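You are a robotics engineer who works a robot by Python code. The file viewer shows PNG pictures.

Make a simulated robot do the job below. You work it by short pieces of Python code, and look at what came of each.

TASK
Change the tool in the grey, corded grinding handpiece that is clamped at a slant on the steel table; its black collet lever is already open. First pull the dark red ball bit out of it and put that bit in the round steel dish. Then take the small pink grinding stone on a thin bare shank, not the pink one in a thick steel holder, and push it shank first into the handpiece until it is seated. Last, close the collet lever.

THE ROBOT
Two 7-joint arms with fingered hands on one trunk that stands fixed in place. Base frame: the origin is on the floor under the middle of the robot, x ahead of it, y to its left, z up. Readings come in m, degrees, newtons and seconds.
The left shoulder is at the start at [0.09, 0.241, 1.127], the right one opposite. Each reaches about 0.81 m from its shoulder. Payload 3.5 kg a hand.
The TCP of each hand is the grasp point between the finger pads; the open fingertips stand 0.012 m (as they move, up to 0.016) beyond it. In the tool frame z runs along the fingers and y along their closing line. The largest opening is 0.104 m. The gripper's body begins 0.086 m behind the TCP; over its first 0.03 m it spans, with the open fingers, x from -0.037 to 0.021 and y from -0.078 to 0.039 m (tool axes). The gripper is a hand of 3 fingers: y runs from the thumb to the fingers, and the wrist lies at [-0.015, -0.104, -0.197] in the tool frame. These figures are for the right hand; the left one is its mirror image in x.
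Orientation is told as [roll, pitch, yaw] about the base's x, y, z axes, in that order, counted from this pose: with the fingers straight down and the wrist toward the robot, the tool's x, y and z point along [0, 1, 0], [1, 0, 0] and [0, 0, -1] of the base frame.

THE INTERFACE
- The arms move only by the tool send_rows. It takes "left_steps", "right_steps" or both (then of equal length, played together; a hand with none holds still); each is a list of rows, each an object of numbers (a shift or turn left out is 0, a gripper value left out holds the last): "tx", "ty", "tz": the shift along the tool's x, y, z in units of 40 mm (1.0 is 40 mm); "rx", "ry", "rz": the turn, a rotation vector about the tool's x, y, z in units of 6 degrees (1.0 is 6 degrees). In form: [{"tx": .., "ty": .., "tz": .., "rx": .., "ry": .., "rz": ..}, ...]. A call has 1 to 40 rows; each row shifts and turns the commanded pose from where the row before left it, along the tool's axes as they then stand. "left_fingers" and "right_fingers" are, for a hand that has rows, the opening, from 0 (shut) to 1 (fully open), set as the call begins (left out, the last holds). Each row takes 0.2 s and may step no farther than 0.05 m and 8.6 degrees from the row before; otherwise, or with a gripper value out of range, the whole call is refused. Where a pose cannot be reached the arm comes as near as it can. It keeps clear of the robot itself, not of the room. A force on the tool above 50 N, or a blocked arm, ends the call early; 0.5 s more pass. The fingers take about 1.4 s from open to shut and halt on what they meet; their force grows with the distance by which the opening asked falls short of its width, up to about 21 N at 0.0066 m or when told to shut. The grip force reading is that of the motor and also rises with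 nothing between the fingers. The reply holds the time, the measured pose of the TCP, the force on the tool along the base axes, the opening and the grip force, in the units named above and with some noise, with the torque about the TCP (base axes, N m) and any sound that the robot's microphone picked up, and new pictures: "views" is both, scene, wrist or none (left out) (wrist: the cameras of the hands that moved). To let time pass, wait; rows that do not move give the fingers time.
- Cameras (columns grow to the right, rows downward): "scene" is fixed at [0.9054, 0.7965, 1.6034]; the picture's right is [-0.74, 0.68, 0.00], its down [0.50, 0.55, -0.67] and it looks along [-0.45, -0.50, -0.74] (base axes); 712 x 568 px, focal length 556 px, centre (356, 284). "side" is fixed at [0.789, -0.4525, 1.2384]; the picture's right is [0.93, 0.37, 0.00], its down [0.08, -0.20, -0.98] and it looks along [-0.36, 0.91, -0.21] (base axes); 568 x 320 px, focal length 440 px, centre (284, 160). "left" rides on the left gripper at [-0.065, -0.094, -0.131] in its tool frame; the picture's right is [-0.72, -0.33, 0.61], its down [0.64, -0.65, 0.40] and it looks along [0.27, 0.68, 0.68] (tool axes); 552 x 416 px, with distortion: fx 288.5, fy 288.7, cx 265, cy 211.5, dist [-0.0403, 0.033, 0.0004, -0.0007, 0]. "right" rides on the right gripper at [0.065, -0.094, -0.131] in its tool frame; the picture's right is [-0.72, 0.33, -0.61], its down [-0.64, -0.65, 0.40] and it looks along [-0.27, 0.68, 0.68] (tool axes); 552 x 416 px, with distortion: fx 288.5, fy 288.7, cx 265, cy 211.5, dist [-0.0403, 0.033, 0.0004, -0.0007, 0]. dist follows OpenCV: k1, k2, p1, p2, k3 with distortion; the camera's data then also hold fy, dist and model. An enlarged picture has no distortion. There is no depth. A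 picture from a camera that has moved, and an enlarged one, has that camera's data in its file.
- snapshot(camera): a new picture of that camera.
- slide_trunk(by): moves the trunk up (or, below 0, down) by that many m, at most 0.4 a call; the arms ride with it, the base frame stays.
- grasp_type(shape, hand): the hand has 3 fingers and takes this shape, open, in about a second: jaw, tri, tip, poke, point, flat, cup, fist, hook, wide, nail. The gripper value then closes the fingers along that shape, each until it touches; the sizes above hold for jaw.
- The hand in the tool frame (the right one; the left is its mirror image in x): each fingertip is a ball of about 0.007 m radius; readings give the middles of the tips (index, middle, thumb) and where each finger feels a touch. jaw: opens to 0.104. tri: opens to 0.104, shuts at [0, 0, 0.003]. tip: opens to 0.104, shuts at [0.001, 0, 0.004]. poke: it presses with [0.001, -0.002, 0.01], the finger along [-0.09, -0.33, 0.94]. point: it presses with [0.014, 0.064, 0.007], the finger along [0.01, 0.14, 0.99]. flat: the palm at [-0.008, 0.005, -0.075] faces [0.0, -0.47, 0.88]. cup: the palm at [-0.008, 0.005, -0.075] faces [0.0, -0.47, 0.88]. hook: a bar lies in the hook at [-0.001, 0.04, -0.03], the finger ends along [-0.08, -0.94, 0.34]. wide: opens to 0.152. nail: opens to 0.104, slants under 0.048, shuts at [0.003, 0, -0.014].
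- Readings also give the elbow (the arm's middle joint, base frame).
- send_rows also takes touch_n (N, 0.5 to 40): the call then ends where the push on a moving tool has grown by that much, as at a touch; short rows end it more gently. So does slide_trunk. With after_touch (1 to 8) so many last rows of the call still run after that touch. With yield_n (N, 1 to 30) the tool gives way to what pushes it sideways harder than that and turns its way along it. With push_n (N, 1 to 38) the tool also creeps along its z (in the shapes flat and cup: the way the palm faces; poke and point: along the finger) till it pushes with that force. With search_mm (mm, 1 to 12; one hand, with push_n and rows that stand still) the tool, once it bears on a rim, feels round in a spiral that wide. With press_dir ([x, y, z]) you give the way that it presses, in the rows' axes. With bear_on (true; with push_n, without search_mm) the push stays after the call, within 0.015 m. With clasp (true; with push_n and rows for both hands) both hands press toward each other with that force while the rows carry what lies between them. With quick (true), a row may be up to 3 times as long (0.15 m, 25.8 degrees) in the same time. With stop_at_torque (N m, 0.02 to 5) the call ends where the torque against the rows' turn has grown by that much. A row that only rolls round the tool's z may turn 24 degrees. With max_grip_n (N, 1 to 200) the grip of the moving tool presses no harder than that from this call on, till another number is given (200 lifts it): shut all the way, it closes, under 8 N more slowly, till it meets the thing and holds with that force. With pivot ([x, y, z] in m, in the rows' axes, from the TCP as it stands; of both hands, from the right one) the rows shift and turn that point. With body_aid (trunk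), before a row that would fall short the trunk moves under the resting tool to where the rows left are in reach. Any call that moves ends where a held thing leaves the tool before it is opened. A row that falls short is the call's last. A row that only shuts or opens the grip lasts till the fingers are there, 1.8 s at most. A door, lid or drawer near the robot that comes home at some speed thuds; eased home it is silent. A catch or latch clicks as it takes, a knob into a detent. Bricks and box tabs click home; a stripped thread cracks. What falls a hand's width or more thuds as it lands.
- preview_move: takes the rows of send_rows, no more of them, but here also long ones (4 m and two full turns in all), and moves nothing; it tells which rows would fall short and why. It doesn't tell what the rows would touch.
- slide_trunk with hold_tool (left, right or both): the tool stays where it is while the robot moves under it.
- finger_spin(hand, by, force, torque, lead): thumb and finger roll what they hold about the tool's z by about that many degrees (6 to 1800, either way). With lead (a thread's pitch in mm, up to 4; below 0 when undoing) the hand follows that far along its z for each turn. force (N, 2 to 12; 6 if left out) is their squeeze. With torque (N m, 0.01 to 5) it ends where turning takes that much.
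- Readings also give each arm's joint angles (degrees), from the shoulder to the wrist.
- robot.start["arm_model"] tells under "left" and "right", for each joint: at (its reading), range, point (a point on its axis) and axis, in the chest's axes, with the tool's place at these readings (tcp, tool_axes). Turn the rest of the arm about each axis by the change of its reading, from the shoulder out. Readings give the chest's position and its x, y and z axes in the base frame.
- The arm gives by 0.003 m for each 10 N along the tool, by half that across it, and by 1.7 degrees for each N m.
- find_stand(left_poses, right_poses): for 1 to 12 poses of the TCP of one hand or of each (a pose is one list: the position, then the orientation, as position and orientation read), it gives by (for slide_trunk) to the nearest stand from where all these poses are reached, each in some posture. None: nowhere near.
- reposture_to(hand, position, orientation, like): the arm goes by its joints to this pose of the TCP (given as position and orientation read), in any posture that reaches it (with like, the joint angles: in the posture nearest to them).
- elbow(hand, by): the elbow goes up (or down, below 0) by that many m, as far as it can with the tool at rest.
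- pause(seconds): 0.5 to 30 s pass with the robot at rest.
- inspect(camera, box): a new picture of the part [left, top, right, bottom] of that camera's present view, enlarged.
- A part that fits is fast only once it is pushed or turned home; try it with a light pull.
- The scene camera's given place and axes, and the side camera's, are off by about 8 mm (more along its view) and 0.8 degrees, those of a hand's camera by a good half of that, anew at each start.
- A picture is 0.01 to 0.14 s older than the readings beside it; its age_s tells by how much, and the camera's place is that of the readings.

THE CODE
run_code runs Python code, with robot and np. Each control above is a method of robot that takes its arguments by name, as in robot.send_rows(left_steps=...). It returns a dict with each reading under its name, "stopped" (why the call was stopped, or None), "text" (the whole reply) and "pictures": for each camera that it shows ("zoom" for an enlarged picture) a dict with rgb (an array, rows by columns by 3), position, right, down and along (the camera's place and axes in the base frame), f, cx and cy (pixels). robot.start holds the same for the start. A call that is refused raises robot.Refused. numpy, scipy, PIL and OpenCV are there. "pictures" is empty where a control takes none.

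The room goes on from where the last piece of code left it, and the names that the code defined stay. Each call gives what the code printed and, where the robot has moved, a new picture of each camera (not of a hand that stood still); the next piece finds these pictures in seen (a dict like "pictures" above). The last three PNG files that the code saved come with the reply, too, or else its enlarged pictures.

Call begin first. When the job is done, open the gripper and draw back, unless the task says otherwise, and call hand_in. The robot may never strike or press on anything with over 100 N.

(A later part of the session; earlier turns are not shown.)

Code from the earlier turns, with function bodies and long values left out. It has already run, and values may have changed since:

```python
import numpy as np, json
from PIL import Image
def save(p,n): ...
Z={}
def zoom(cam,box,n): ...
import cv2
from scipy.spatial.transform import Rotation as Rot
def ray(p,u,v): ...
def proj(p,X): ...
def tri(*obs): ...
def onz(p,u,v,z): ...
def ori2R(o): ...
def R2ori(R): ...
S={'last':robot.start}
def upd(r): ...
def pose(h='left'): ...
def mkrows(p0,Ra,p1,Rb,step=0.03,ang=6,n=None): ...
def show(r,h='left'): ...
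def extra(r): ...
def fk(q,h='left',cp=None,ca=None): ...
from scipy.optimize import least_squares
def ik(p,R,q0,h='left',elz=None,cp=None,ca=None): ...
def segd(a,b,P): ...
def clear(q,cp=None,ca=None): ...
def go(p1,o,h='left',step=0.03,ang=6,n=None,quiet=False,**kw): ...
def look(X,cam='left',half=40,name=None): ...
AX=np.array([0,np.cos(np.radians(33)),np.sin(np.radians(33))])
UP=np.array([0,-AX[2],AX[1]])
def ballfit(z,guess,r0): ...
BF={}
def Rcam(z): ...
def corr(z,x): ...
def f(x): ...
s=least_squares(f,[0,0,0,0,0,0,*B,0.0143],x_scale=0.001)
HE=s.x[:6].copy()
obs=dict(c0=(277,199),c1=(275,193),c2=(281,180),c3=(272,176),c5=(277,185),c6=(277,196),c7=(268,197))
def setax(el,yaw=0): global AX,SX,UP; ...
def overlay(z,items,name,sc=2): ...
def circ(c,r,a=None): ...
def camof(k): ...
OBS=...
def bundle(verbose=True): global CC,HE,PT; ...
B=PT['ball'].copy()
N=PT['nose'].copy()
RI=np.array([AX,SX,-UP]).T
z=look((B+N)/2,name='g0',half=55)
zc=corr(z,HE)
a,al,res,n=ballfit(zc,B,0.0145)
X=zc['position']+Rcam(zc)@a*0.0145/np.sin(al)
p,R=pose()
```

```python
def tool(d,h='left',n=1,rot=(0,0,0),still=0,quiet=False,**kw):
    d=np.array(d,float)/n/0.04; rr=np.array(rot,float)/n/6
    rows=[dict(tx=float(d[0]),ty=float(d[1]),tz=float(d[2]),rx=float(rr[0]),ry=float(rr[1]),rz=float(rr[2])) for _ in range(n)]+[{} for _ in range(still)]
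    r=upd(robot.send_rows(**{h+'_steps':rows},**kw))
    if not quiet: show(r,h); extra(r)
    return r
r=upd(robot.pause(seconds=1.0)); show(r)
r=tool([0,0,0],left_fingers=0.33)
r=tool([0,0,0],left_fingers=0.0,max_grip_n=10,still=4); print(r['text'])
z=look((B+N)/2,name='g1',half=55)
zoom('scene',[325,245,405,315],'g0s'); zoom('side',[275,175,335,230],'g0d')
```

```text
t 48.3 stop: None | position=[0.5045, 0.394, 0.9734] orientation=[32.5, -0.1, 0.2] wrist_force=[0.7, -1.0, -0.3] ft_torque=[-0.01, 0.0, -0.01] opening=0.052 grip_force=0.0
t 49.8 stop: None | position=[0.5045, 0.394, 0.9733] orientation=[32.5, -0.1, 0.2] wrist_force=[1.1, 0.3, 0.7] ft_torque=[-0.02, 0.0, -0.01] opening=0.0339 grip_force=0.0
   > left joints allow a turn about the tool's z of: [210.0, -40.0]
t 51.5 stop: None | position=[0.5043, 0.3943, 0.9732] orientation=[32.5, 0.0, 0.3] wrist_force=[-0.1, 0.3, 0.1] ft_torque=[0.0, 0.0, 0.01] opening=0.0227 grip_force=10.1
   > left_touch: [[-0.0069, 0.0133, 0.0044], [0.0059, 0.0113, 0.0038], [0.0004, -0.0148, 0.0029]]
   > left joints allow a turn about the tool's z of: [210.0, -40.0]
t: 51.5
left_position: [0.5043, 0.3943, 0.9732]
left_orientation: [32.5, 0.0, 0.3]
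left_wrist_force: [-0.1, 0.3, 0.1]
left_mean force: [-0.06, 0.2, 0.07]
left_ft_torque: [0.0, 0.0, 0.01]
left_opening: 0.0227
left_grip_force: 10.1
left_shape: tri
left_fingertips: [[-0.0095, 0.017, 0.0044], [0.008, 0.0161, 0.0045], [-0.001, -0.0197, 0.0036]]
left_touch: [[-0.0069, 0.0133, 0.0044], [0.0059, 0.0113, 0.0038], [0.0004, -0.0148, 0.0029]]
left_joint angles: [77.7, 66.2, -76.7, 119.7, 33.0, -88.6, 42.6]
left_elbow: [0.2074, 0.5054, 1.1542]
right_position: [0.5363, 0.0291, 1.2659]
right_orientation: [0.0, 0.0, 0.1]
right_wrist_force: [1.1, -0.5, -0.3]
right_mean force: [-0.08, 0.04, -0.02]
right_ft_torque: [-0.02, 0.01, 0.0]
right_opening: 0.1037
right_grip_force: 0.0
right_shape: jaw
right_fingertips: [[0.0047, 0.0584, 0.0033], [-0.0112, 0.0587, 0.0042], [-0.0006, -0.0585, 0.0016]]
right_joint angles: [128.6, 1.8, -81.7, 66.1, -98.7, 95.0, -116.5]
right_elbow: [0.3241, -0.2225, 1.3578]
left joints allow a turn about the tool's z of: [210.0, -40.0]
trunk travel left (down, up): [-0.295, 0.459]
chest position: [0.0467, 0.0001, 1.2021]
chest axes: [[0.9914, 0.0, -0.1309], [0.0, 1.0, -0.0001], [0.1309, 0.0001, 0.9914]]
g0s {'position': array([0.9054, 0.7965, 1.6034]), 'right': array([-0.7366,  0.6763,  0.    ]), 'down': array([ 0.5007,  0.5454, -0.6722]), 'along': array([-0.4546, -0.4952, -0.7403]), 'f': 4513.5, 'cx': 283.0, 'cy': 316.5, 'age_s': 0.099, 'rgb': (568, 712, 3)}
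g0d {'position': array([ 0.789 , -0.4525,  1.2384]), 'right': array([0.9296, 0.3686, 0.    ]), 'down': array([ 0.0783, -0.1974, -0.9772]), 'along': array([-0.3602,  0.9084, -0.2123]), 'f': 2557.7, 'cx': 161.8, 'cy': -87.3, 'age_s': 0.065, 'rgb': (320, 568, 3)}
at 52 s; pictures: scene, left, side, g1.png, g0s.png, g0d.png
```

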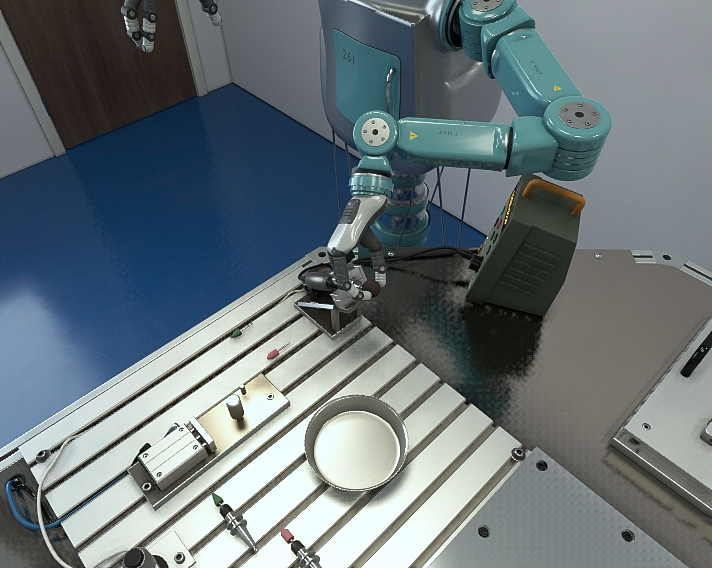

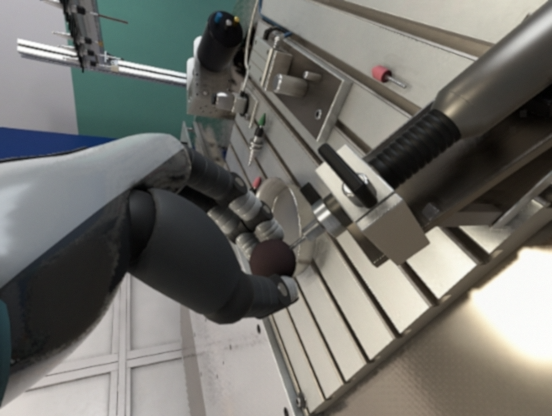

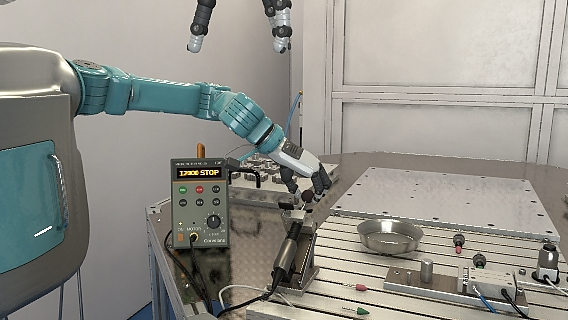

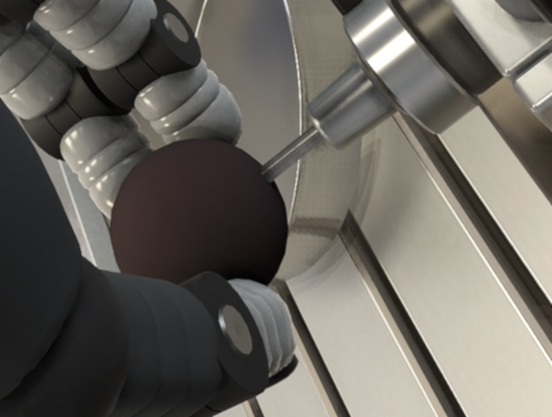

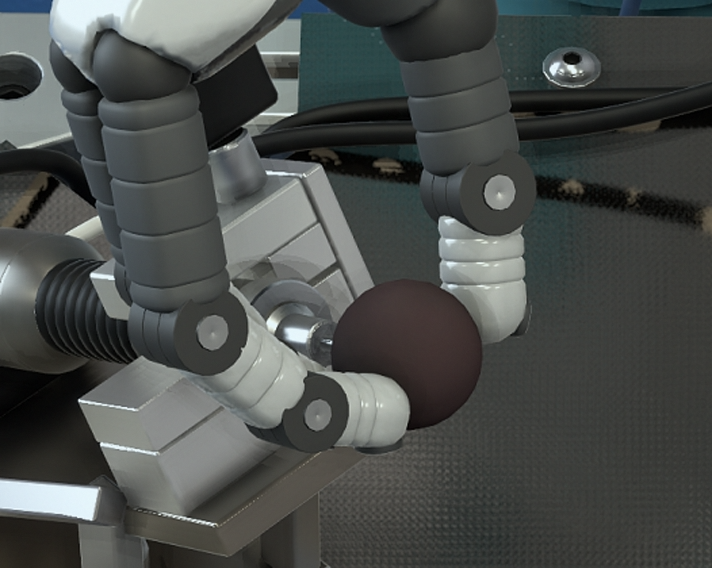

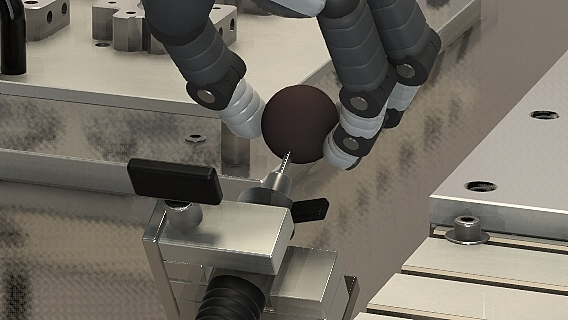

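```python
def mf(r,h='left'):
    F=np.array(r.get(h+'_mean force',r[h+'_wrist_force'])); return np.array([F@AX,F@SX,F@UP])
def hp(X): d=np.array(X)-N; return np.array([d@AX,d@SX,d@UP])
for i in range(4):
    r=tool([0.002,0,0],n=2,still=3,quiet=True,touch_n=12)
    print(r['stopped'],(hp(S['left_position'])*1000).round(1),mf(r).round(2),S['left_opening'])
    if r['stopped']: break
z=look((B+N)/2,name='g2',half=55)
```

```text
None [27.   1.7  1.3] [-1.04 -1.71  0.89] 0.0223
None [29.4  0.6  2.9] [-3.41 -0.67  1.14] 0.0222
None [28.9 -0.3  2.4] [-6.78 -0.66  0.99] 0.021
None [31.6  1.   2.1] [-8.18 -1.21  1.52] 0.0201
at 56 s; pictures: scene, side, g2.png
```

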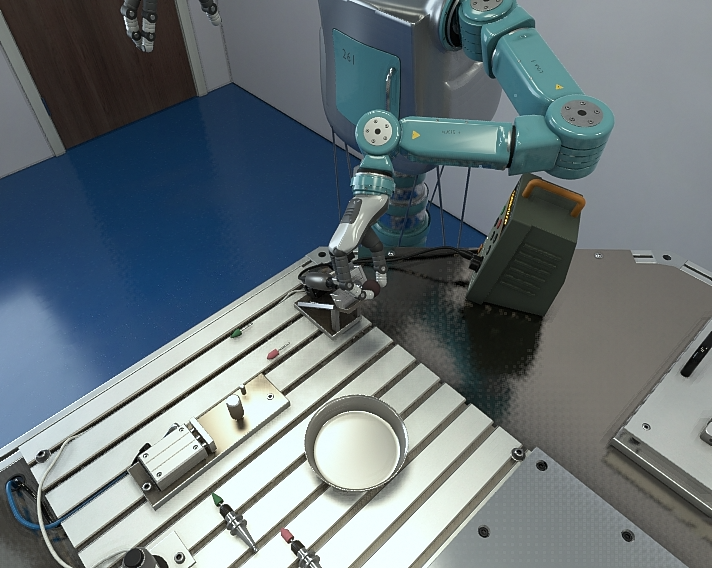

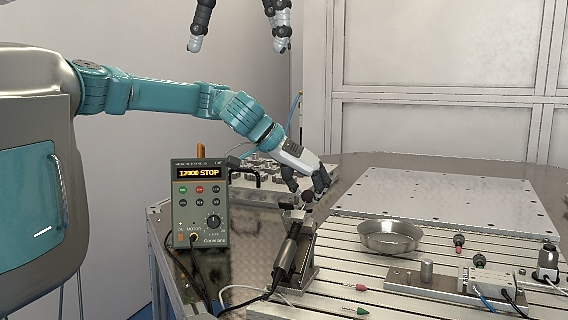

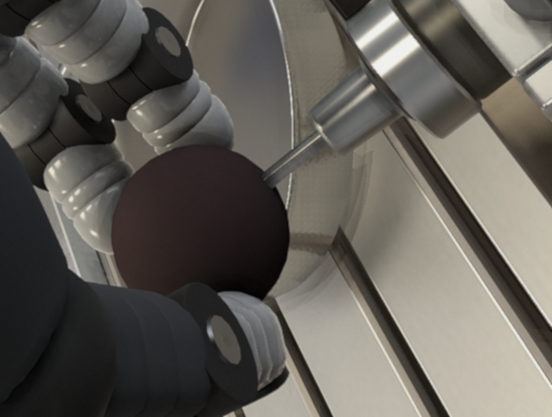

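```python
print(S['left_fingertips'],S['left_touch'],S['left_ft_torque'],S['left_orientation'])
r=tool([-0.005,0,0],n=3,still=3,quiet=True); print((hp(S['left_position'])*1000).round(1),mf(r).round(2),S['left_opening'],S['left_fingertips'])
r=tool([0,0,0],left_fingers=0.0,max_grip_n=20,still=4,quiet=True); print((hp(S['left_position'])*1000).round(1),mf(r).round(2),S['left_opening'],S['left_grip_force'],S['left_fingertips'],S['left_touch'])
z=look((B+N)/2,name='g3',half=55)
```

```text
[[-0.0104, 0.0178, 0.0055], [0.0092, 0.0153, 0.0043], [-0.0016, -0.0198, 0.0031]] [[-0.0093, 0.0143, 0.0038], [0.0059, 0.0108, 0.0032], [-0.0022, -0.0135, 0.0033]] [-0.03, 0.01, -0.02] [32.3, -0.1, 0.0]
[29.1  1.2  1.3] [-3.01 -0.4  -0.91] 0.022 [[-0.0089, 0.0175, 0.005], [0.0082, 0.015, 0.0032], [-0.0005, -0.02, 0.0028]]
[28.7  1.   1.2] [-3.25 -0.98 -1.19] 0.0199 19.7 [[-0.0092, 0.0166, 0.0039], [0.0088, 0.0151, 0.0034], [0.0014, -0.0189, 0.0017]] [[-0.0086, 0.0136, 0.004], [0.0059, 0.0106, 0.0033], [-0.0002, -0.0138, 0.0018]]
at 59 s; pictures: scene, side, g3.png
```

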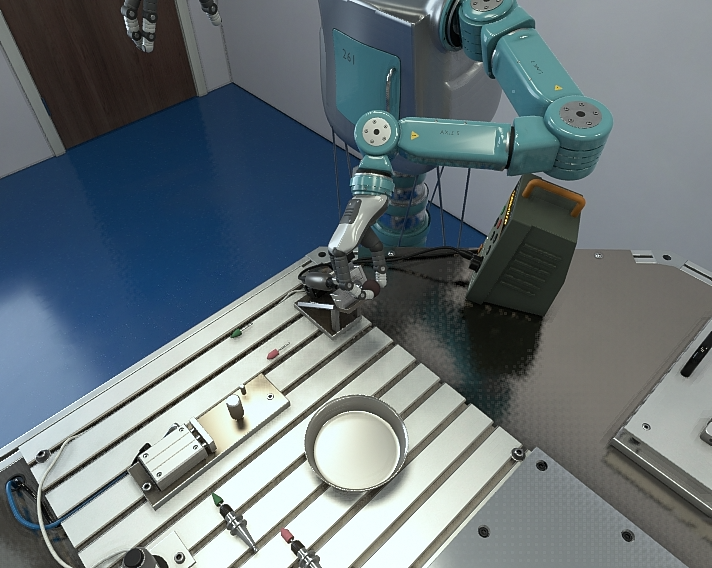

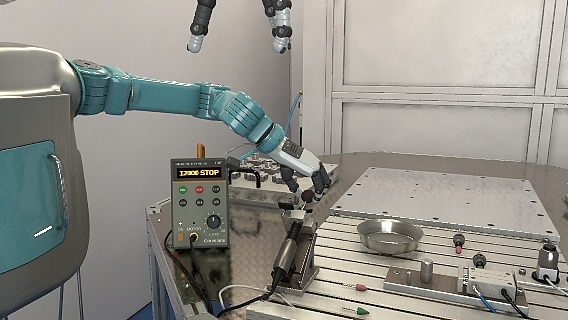

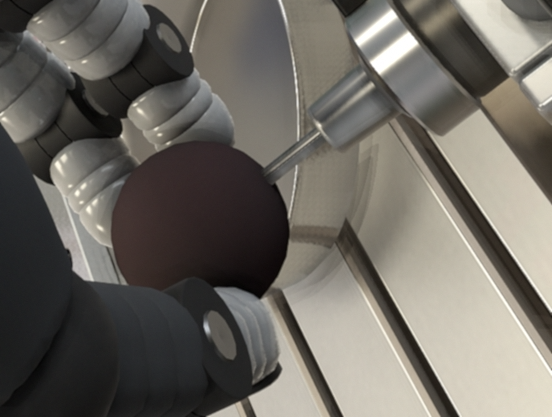

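```python
for i in range(6):
    r=tool([0.002,0,0],n=2,still=3,quiet=True,touch_n=12)
    F=mf(r); print(r['stopped'],(hp(S['left_position'])*1000).round(1),F.round(2),S['left_opening'],S['left_fingertips']); extra(r)
    if r['stopped'] or F[0]<-13: break
z=look((B+N)/2,name='g2',half=55)
```

```text
None [29.   0.8  1.4] [-5.72 -0.81 -2.21] 0.0196 [[-0.0089, 0.018, 0.0043], [0.0088, 0.0151, 0.0034], [0.0014, -0.0189, 0.0017]]
   > left_touch: [[-0.0083, 0.0141, 0.0042], [0.0062, 0.0118, 0.0032], [-0.0002, -0.0143, 0.0022]]
   > left joints allow a turn about the tool's z of: [210.0, -40.0]
None [31.4  1.4  1.5] [-8.58 -0.66 -2.05] 0.0187 [[-0.0089, 0.018, 0.0043], [0.0081, 0.0151, 0.0039], [-0.0003, -0.0185, 0.0014]]
   > left_touch: [[-0.0077, 0.0132, 0.0041], [0.0049, 0.0111, 0.0033], [-0.0007, -0.0143, 0.003]]
   > left joints allow a turn about the tool's z of: [210.0, -40.0]
None [31.9  1.6  1.5] [-10.18  -1.61  -1.92] 0.0187 [[-0.0089, 0.018, 0.0043], [0.0081, 0.0151, 0.0039], [-0.0003, -0.0189, 0.0017]]
   > left_touch: [[-0.008, 0.0142, 0.0035], [0.0052, 0.0112, 0.004], [-0.0013, -0.0139, 0.0034]]
   > left joints allow a turn about the tool's z of: [210.0, -40.0]
None [32.3  1.3  2.5] [-11.9   -1.86  -1.28] 0.0185 [[-0.0089, 0.018, 0.0043], [0.0083, 0.0146, 0.0044], [-0.0012, -0.0184, 0.003]]
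   > left_touch: [[-0.0082, 0.0142, 0.0039], [0.0045, 0.0109, 0.0038], [-0.0016, -0.0142, 0.0036]]
   > left joints allow a turn about the tool's z of: [210.0, -40.0]
None [41.2  1.2  1.9] [-0.16  1.41 -0.35] 0.0201 [[-0.0101, 0.0176, 0.0033], [0.0093, 0.015, 0.0044], [0.001, -0.0186, 0.0025]]
   > left_touch: [[-0.0097, 0.0136, 0.0046], [0.0057, 0.0122, 0.0037], [-0.0007, -0.0134, 0.0024]]
   > left joints allow a turn about the tool's z of: [210.0, -40.0]
   > heard: pop
None [41.   0.1  1.8] [-0.79  1.36 -0.35] 0.0211 [[-0.0088, 0.0186, 0.004], [0.0093, 0.015, 0.0044], [-0.0003, -0.0188, 0.0019]]
   > left_touch: [[-0.0073, 0.0136, 0.0037], [0.0062, 0.0108, 0.0029], [-0.0008, -0.0134, 0.0018]]
   > left joints allow a turn about the tool's z of: [210.0, -40.0]
at 66 s; pictures: scene, left, side, g2.png
```

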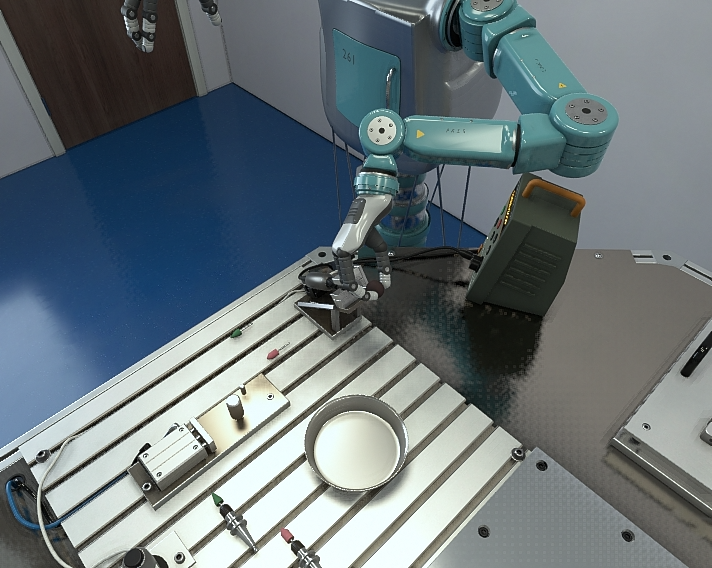

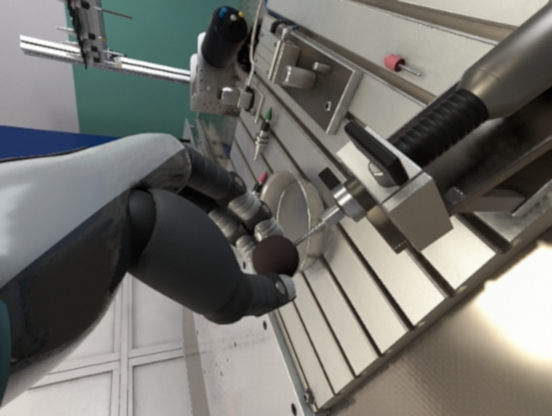

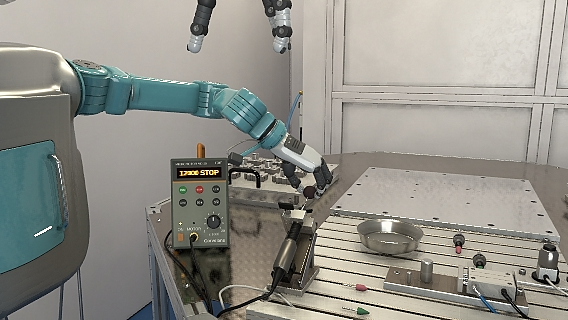

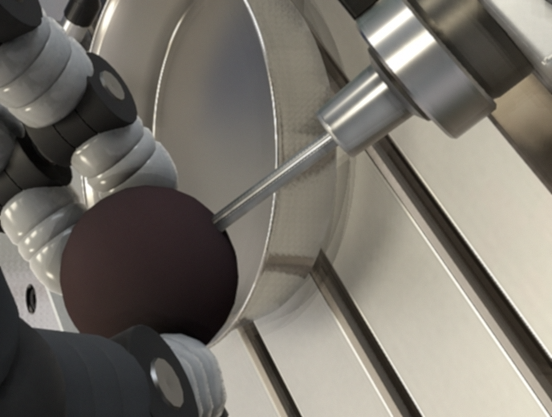

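```python
for i in range(3):
    r=tool([0.005,0.0003 if i==0 else 0,0],n=3,still=3,quiet=True,touch_n=8)
    F=mf(r); print(r['stopped'],(hp(S['left_position'])*1000).round(1),F.round(2),S['left_opening'])
    z=look(N+AX*0.015,name='o%d'%i,half=45)
    if r['stopped']: break
```

```text
None [47.6  1.   1.8] [ 0.17 -0.21 -0.32] 0.021
None [51.9  0.7  2.3] [-0.04 -0.27 -0.43] 0.02
None [57. -0.  2.] [ 0.29 -0.27 -0.04] 0.0192
at 71 s; pictures: scene, left, side, o0.png, o1.png, o2.png
```

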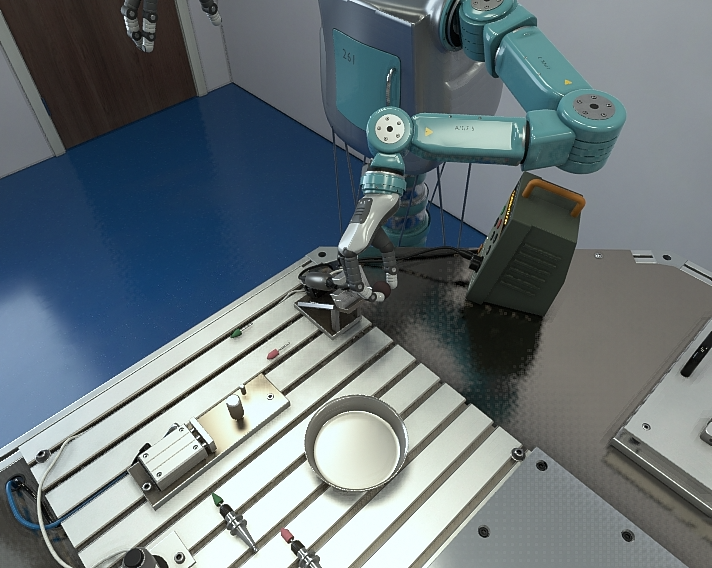

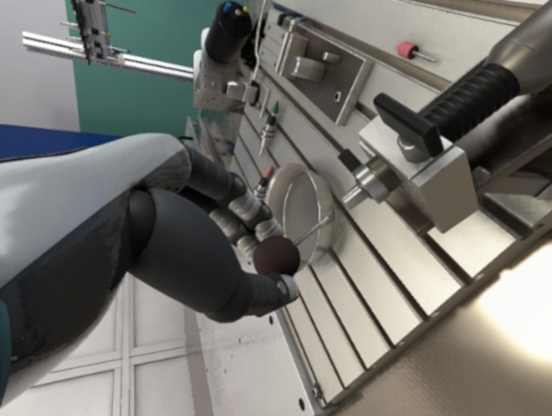

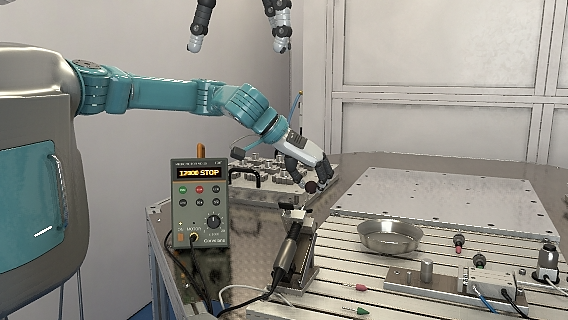

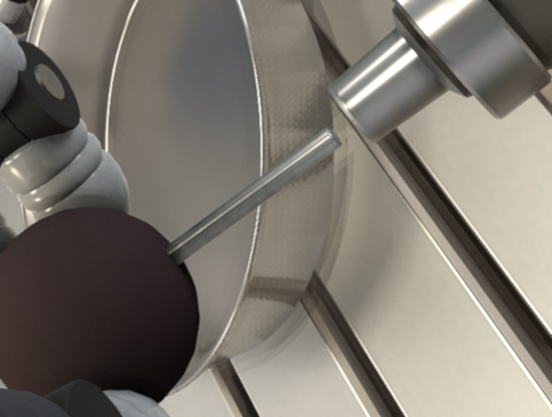

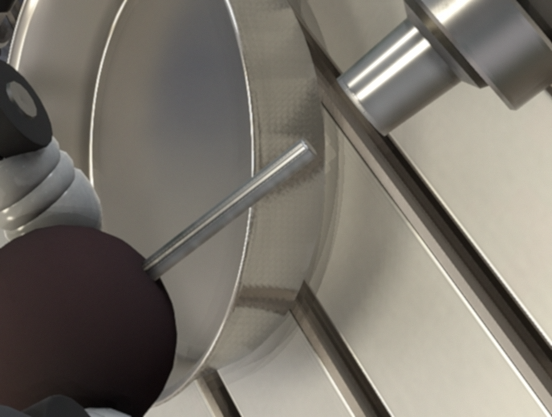

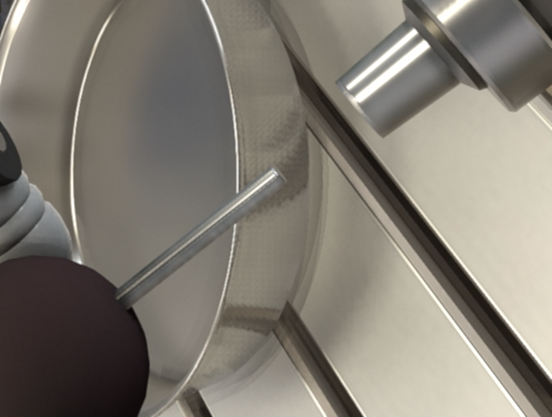

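```python
def cz(k): return corr(Z[k],CC[camof(k)])
for nm,pts,zs in (('rim',[(369,200),(678,200),(523,53),(523,340)],(0.855,0.86,0.865)),('floor',[(398,220),(653,220),(525,101)],(0.83,))):
    for zz in zs:
        Pn=np.array([onz(cz('s4'),u,v,zz) for u,v in pts])
        s_=least_squares(lambda x:np.hypot(Pn[:,0]-x[0],Pn[:,1]-x[1])-x[2],[0.66,0.52,0.07]); print(nm,zz,s_.x)
p,R=pose()
go(p+AX*0.02+[0.01,0,0.0],R)
go([0.60,0.49,0.97],[5,-10,10])
upd(robot.pause(seconds=0.5))
z=look([0.66,0.52,0.84],name='dish0',half=110)
overlay(cz('dish0'),[(circ(np.array([*s_.x[:2],0.83]),s_.x[2],np.array([0,0,1.])),(0,255,0))],'dish0o')
```

```text
rim 0.855 [0.6556 0.521  0.0773]
rim 0.86 [0.6573 0.5229 0.0768]
rim 0.865 [0.659  0.5248 0.0763]
floor 0.83 [0.6567 0.5232 0.0651]
t 71.4 stop: None | position=[0.5129, 0.4362, 1.0022] orientation=[32.4, 0.0, 0.2] wrist_force=[-0.3, 0.0, -0.4] ft_torque=[-0.02, 0.03, 0.0] opening=0.0199 grip_force=14.1
   elbow [0.1877, 0.5146, 1.1667] q [79.7, 70.5, -73.4, 115.7, 37.6, -84.0, 34.9] clr 0.116
t 72.9 stop: None | position=[0.6024, 0.4901, 0.9682] orientation=[4.9, -10.1, 9.9] wrist_force=[0.1, 0.1, -0.3] ft_torque=[0.01, 0.03, 0.02] opening=0.0193 grip_force=13.9
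   elbow [0.1885, 0.5151, 1.1595] q [74.7, 69.4, -70.2, 86.5, 52.1, -49.2, 36.4] clr 0.108
at 73 s; pictures: scene, left, side, dish0.png, dish0o.png
```

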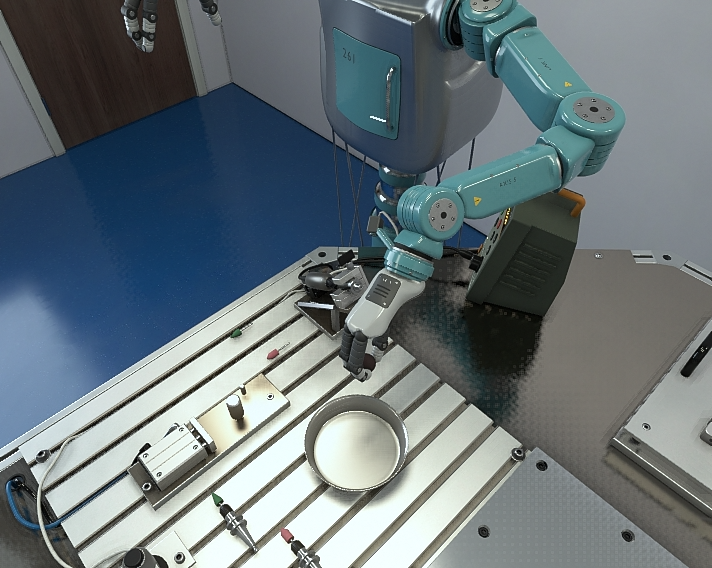

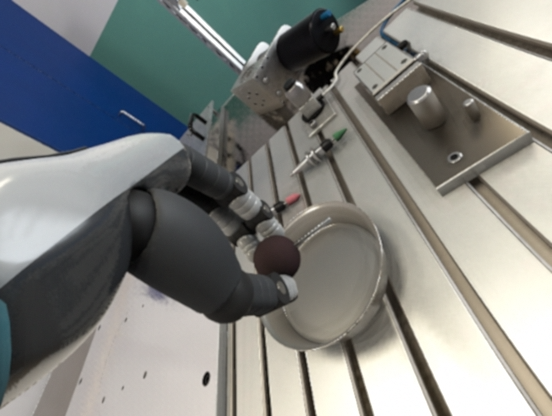

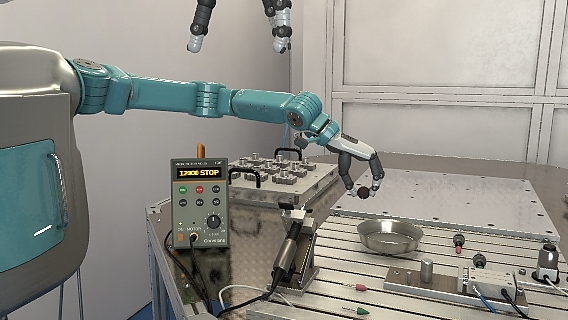

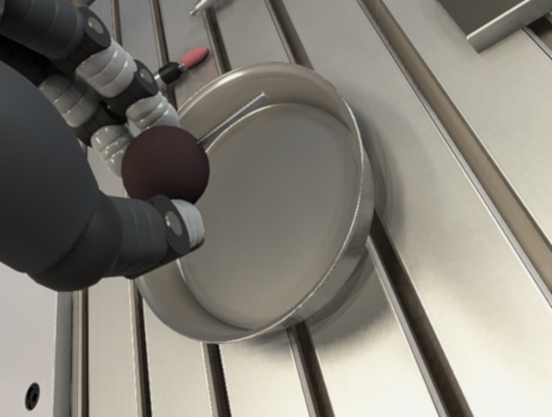

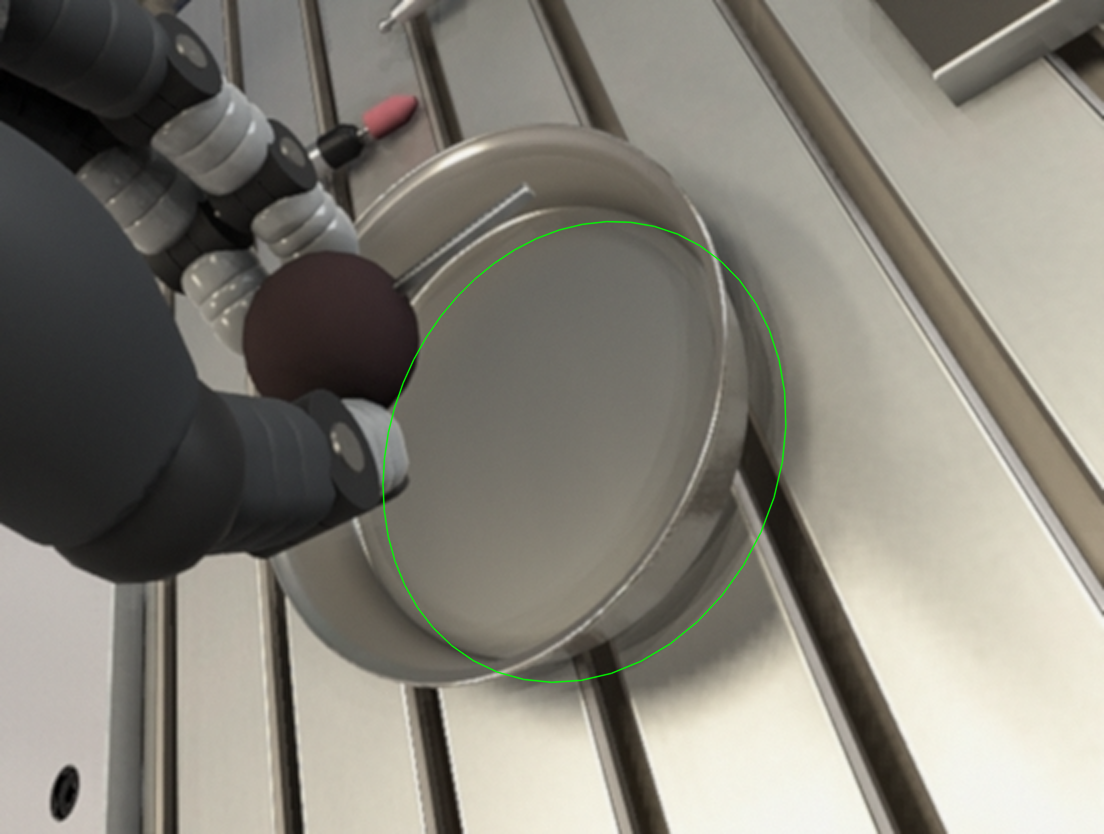

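```python
o=[5,-12,10]
go([0.657,0.533,0.93],o)
go([0.657,0.533,0.885],o,step=0.015,touch_n=4)
if S['stopped'] is None and clear(S['left_joint angles'])>0.08:
    r=go([0.657,0.533,0.842],o,step=0.002,touch_n=2); extra(r)
r=upd(robot.pause(seconds=0.6)); show(r)
zoom('scene',[295,380,425,500],'t_s'); zoom('side',[345,195,435,260],'t_d')
```

```text
t 74.4 stop: None | position=[0.6553, 0.5339, 0.9303] orientation=[5.3, -11.5, 9.8] wrist_force=[-0.8, -0.7, -0.4] ft_torque=[0.03, 0.01, 0.02] opening=0.0202 grip_force=13.7
   elbow [0.2388, 0.4837, 1.1365] q [74.2, 57.9, -70.0, 60.1, 59.8, -38.0, 19.6] clr 0.092
t 76.6 stop: None | position=[0.6559, 0.5313, 0.8848] orientation=[5.1, -12.5, 10.3] wrist_force=[0.1, -0.7, -0.1] ft_torque=[0.02, 0.02, 0.0] opening=0.0207 grip_force=14.6
   elbow [0.2468, 0.4702, 1.1175] q [69.4, 54.9, -69.9, 55.8, 57.0, -31.7, 22.0] clr 0.075
t 77.2 stop: None | position=[0.6558, 0.5313, 0.8847] orientation=[5.1, -12.4, 10.3] wrist_force=[0.2, 0.3, -0.3] ft_torque=[0.0, -0.02, 0.0] opening=0.0207 grip_force=13.9
t_s {'position': array([0.9054, 0.7965, 1.6034]), 'right': array([-0.7366,  0.6763,  0.    ]), 'down': array([ 0.5007,  0.5454, -0.6722]), 'along': array([-0.4546, -0.4952, -0.7403]), 'f': 2632.9, 'cx': 337.1, 'cy': -454.4, 'age_s': 0.101, 'rgb': (568, 712, 3)}
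t_d {'position': array([ 0.789 , -0.4525,  1.2384]), 'right': array([0.9296, 0.3686, 0.    ]), 'down': array([ 0.0783, -0.1974, -0.9772]), 'along': array([-0.3602,  0.9084, -0.2123]), 'f': 2164.2, 'cx': -237.8, 'cy': -172.3, 'age_s': 0.067, 'rgb': (320, 568, 3)}
at 77 s; pictures: scene, left, side, t_s.png, t_d.png
```

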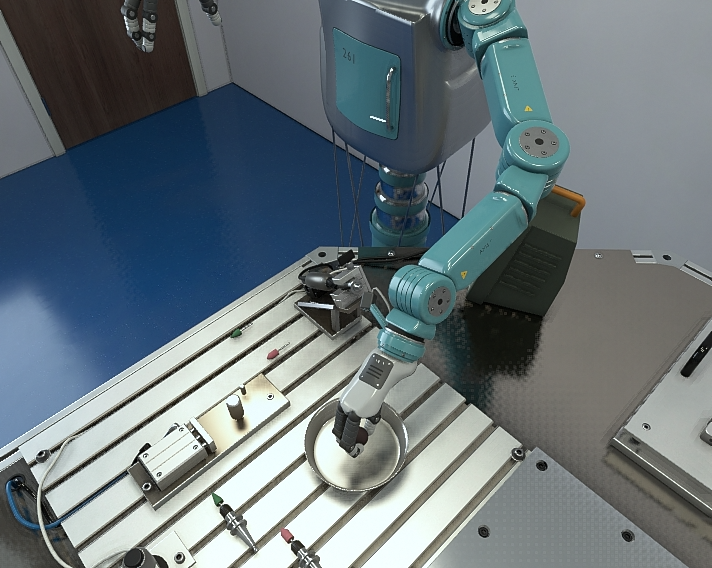

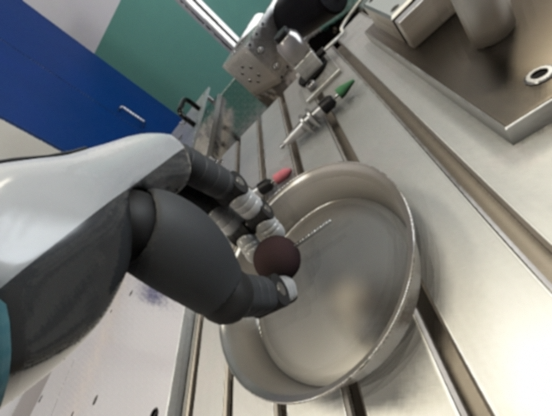

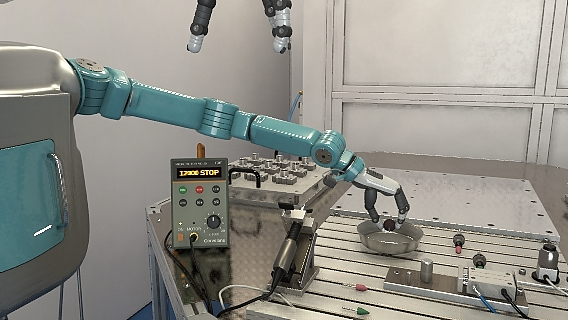

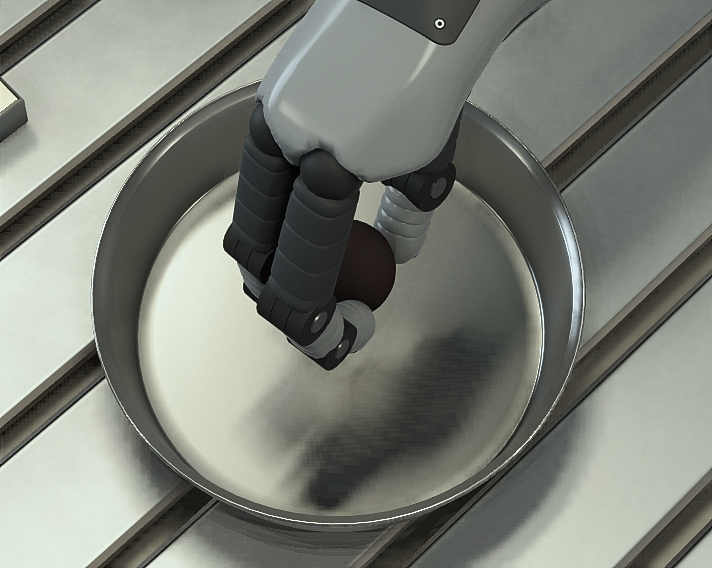

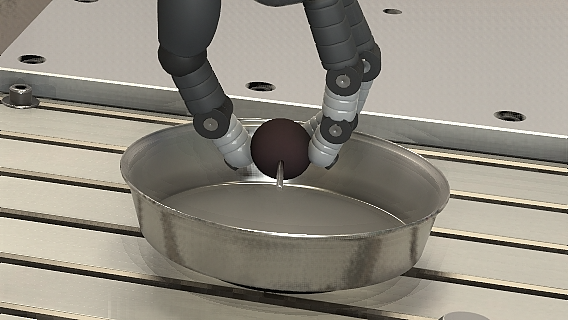

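```python
r=upd(robot.elbow(hand='left',by=0.06)); show(r); print(S['left_elbow'],S['left_joint angles'],clear(S['left_joint angles']))
if clear(S['left_joint angles'])>0.1:
    r=go([0.657,0.533,0.842],o,step=0.002,touch_n=2); extra(r)
r=upd(robot.pause(seconds=0.6)); show(r)
zoom('scene',[295,380,425,500],'t_s'); zoom('side',[345,195,435,260],'t_d')
```

```text
t 78.9 stop: None | position=[0.6564, 0.5315, 0.8852] orientation=[5.1, -12.5, 10.3] wrist_force=[0.4, 0.1, 0.1] ft_torque=[0.03, -0.02, -0.05] opening=0.0208 grip_force=16.6
[0.2654, 0.4678, 1.1776] [95.5, 53.7, -121.0, 56.2, 70.7, -17.4, 39.1] 0.131
t 82.5 stop: stopped in row 15 (left hand): the force on the tool changed by as much as was asked; the commanded pose now lies on the row's line, as far along as the tool got | position=[0.6576, 0.5335, 0.8612] orientation=[4.9, -12.2, 9.9] wrist_force=[-0.5, -0.6, 0.1] ft_torque=[-0.01, 0.0, -0.02] opening=0.0203 grip_force=15.6
   elbow [0.2709, 0.4622, 1.1608] q [91.3, 51.3, -120.5, 51.4, 75.4, -14.2, 35.3] clr 0.12
   > left_touch: [[-0.0082, 0.0141, 0.0036], [0.0063, 0.0099, 0.0041], [-0.0004, -0.0136, 0.0031]]
   > left joints allow a turn about the tool's z of: [0.0, 0.0]
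   > stopped in row 15 (left hand): the force on the tool changed by as much as was asked; the commanded pose now lies on the row's line, as far along as the tool got
t 83.0 stop: None | position=[0.6577, 0.5337, 0.8612] orientation=[4.9, -12.2, 9.9] wrist_force=[0.0, 0.5, 0.7] ft_torque=[0.0, -0.01, 0.02] opening=0.021 grip_force=14.4
t_s {'position': array([0.9054, 0.7965, 1.6034]), 'right': array([-0.7366,  0.6763,  0.    ]), 'down': array([ 0.5007,  0.5454, -0.6722]), 'along': array([-0.4546, -0.4952, -0.7403]), 'f': 2632.9, 'cx': 337.1, 'cy': -454.4, 'age_s': 0.08, 'rgb': (568, 712, 3)}
t_d {'position': array([ 0.789 , -0.4525,  1.2384]), 'right': array([0.9296, 0.3686, 0.    ]), 'down': array([ 0.0783, -0.1974, -0.9772]), 'along': array([-0.3602,  0.9084, -0.2123]), 'f': 2164.2, 'cx': -237.8, 'cy': -172.3, 'age_s': 0.112, 'rgb': (320, 568, 3)}
at 83 s; pictures: scene, left, side, t_s.png, t_d.png
```

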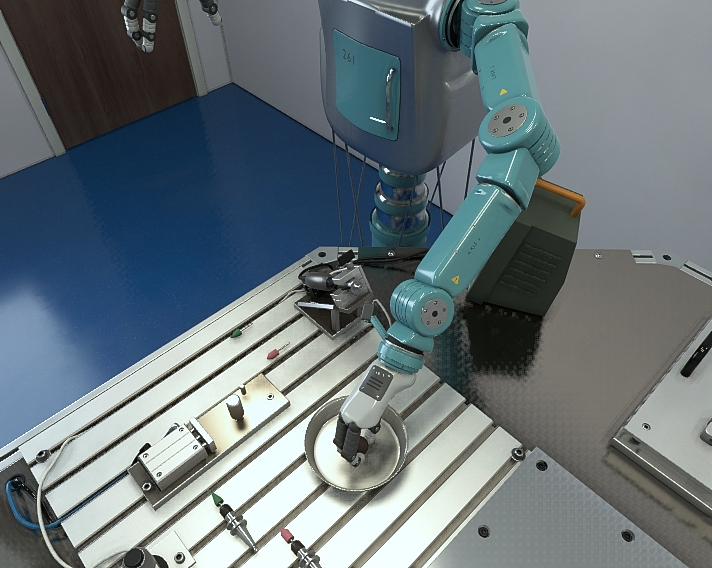

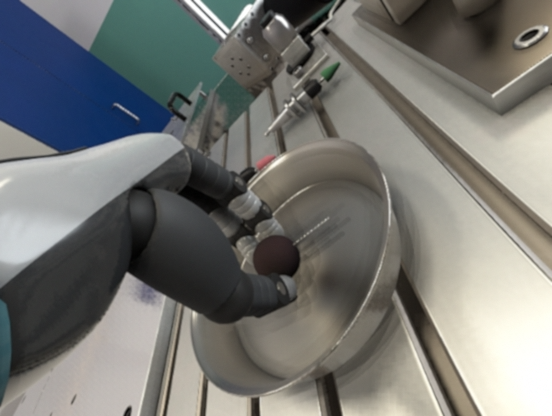

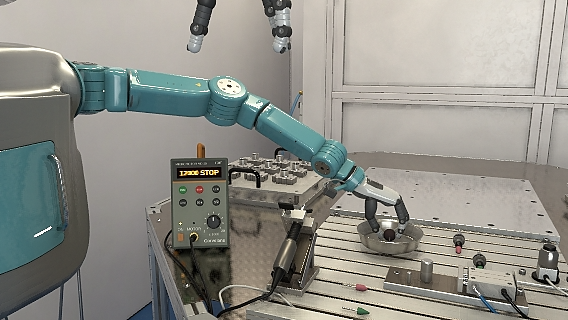

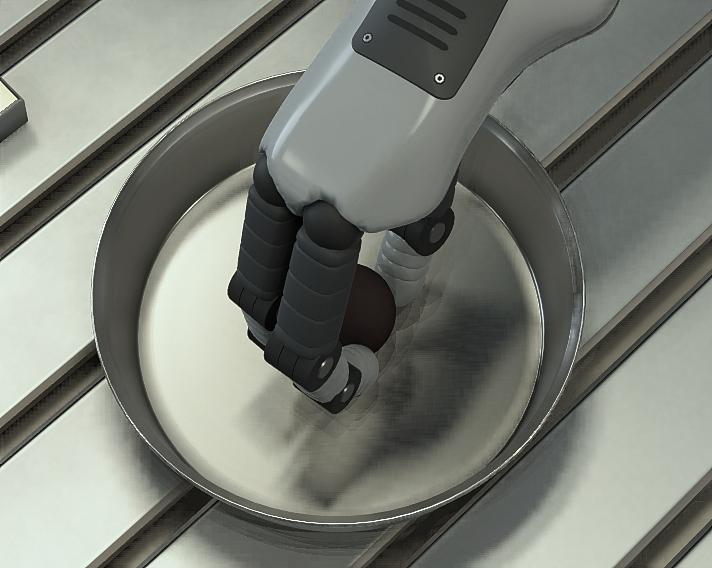

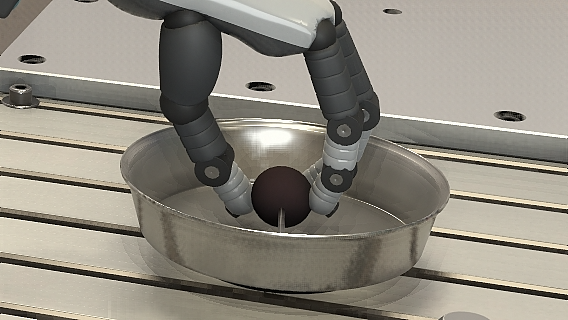

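```python
def world(d,h='left',**kw):
    p,R=pose(h); return tool(R.T@np.array(d,float),h=h,**kw)
for i in range(8):
    r=world([0,0,-0.0015],still=3,quiet=True); print(S['left_position'],r['left_mean force'])
    if r['left_mean force'][2]>1.2: break
zoom('side',[345,195,435,260],'t_d')
```

```text
[0.6578, 0.5336, 0.8607] [-0.47, -0.16, 2.81]
t_d {'position': array([ 0.789 , -0.4525,  1.2384]), 'right': array([0.9296, 0.3686, 0.    ]), 'down': array([ 0.0783, -0.1974, -0.9772]), 'along': array([-0.3602,  0.9084, -0.2123]), 'f': 2164.2, 'cx': -237.8, 'cy': -172.3, 'age_s': 0.109, 'rgb': (320, 568, 3)}
at 84 s; pictures: scene, side, t_d.png
```

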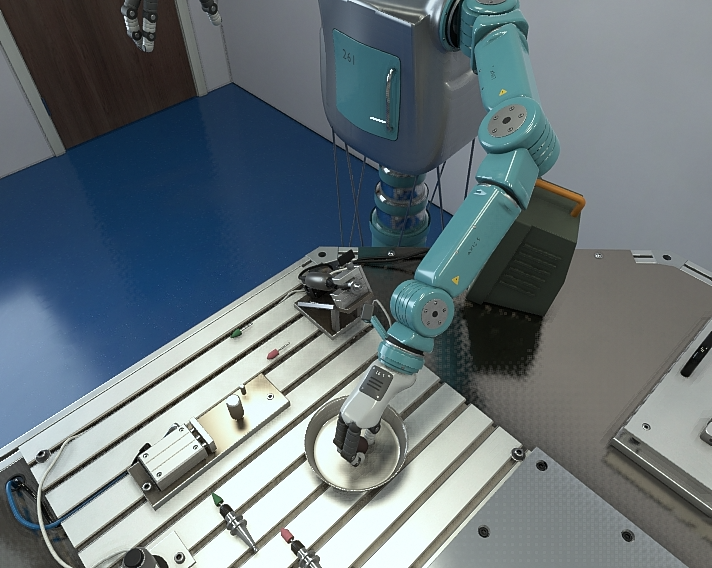

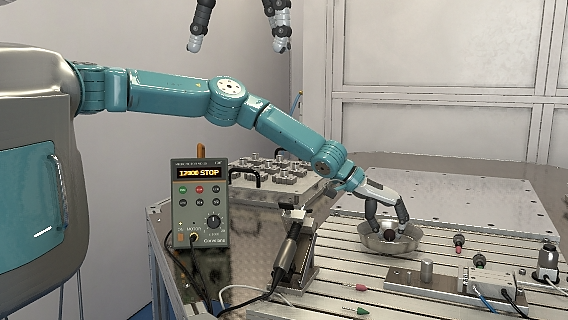

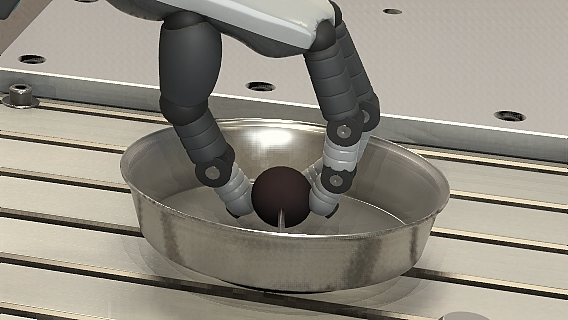

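```python
r=world([0,0,0.0006],quiet=True)
r=tool([0,0,0],left_fingers=0.42,still=3)
r=world([0,0,0.09],n=6)
print(S['left_elbow'],clear(S['left_joint angles']))
upd(robot.pause(seconds=1.5))
zoom('scene',[295,380,425,500],'t_s')
```

```text
t 86.7 stop: None | position=[0.6578, 0.532, 0.8622] orientation=[4.7, -12.1, 9.9] wrist_force=[1.4, 0.8, 6.8] ft_torque=[-0.05, 0.2, 0.0] opening=0.0451 grip_force=0.2
   > left_touch: [-, -, [-0.0034, -0.0358, 0.0123]]
   > left joints allow a turn about the tool's z of: [0.0, 0.0]
t 88.5 stop: None | position=[0.6555, 0.5327, 0.9498] orientation=[4.9, -12.1, 10.0] wrist_force=[1.0, 0.5, 0.3] ft_torque=[-0.03, 0.03, -0.01] opening=0.043 grip_force=0.0
   > left joints allow a turn about the tool's z of: [0.0, 0.0]
[0.249, 0.4838, 1.2048] 0.154
t_s {'position': array([0.9054, 0.7965, 1.6034]), 'right': array([-0.7366,  0.6763,  0.    ]), 'down': array([ 0.5007,  0.5454, -0.6722]), 'along': array([-0.4546, -0.4952, -0.7403]), 'f': 2632.9, 'cx': 337.1, 'cy': -454.4, 'age_s': 0.082, 'rgb': (568, 712, 3)}
at 90 s; pictures: scene, left, side, t_s.png
```

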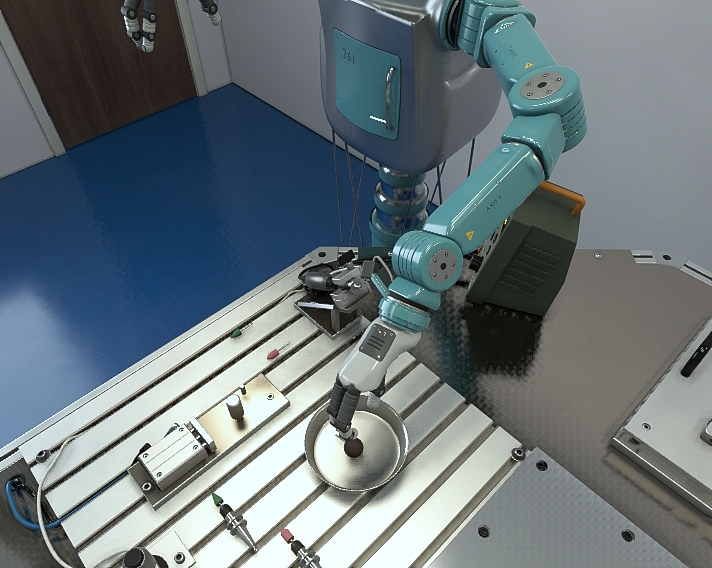

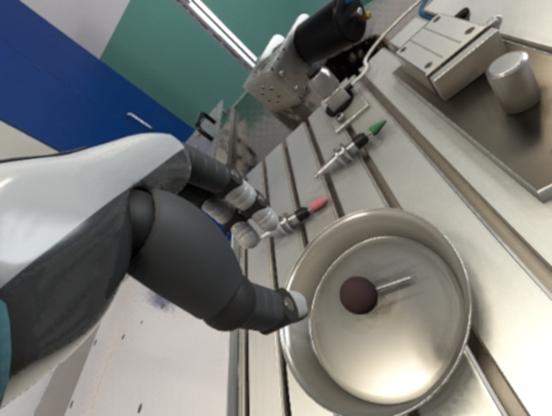

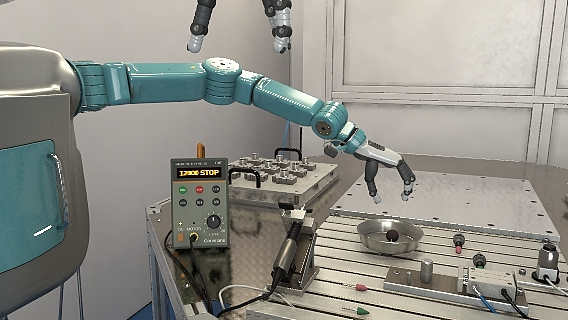

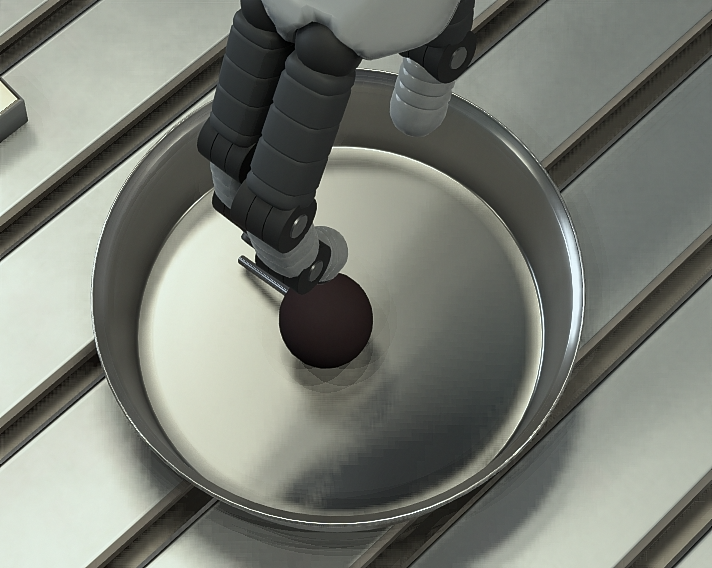

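```python
go([0.62,0.48,1.03],[0,-5,-10])
go([0.56,0.42,1.04],[0,0,-40]); upd(robot.pause(seconds=0.6)); look(N,name='e0',half=35)
go([0.56,0.40,1.04],[0,0,-70]); upd(robot.pause(seconds=0.6)); look(N,name='e1',half=35)
zoom('scene',[335,265,385,305],'e_s')
```

```text
t 91.3 stop: None | position=[0.6226, 0.4802, 1.0313] orientation=[0.0, -5.2, -10.0] wrist_force=[1.0, 0.9, -0.3] ft_torque=[-0.01, -0.03, -0.04] opening=0.043 grip_force=0.1
   elbow [0.2273, 0.4953, 1.2272] q [110.2, 63.1, -106.8, 66.1, 105.1, -45.7, -11.5] clr 0.17
t 92.9 stop: None | position=[0.5592, 0.4208, 1.0392] orientation=[0.0, 0.1, -40.2] wrist_force=[0.1, -0.6, 0.8] ft_torque=[0.02, -0.03, 0.0] opening=0.043 grip_force=0.1
   elbow [0.207, 0.5056, 1.2271] q [109.7, 66.6, -101.5, 74.3, 116.6, -60.8, -38.4] clr 0.171
t 95.0 stop: None | position=[0.5609, 0.3984, 1.0405] orientation=[0.0, -0.2, -70.2] wrist_force=[1.2, -0.3, 0.5] ft_torque=[0.01, 0.0, 0.0] opening=0.043 grip_force=0.1
   elbow [0.2612, 0.4698, 1.2197] q [103.4, 54.9, -94.0, 54.1, 127.7, -81.0, -73.0] clr 0.166
e_s {'position': array([0.9054, 0.7965, 1.6034]), 'right': array([-0.7366,  0.6763,  0.    ]), 'down': array([ 0.5007,  0.5454, -0.6722]), 'along': array([-0.4546, -0.4952, -0.7403]), 'f': 7898.7, 'cx': 299.2, 'cy': 269.8, 'age_s': 0.103, 'rgb': (568, 712, 3)}
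at 96 s; pictures: scene, left, side, e0.png, e1.png, e_s.png
```

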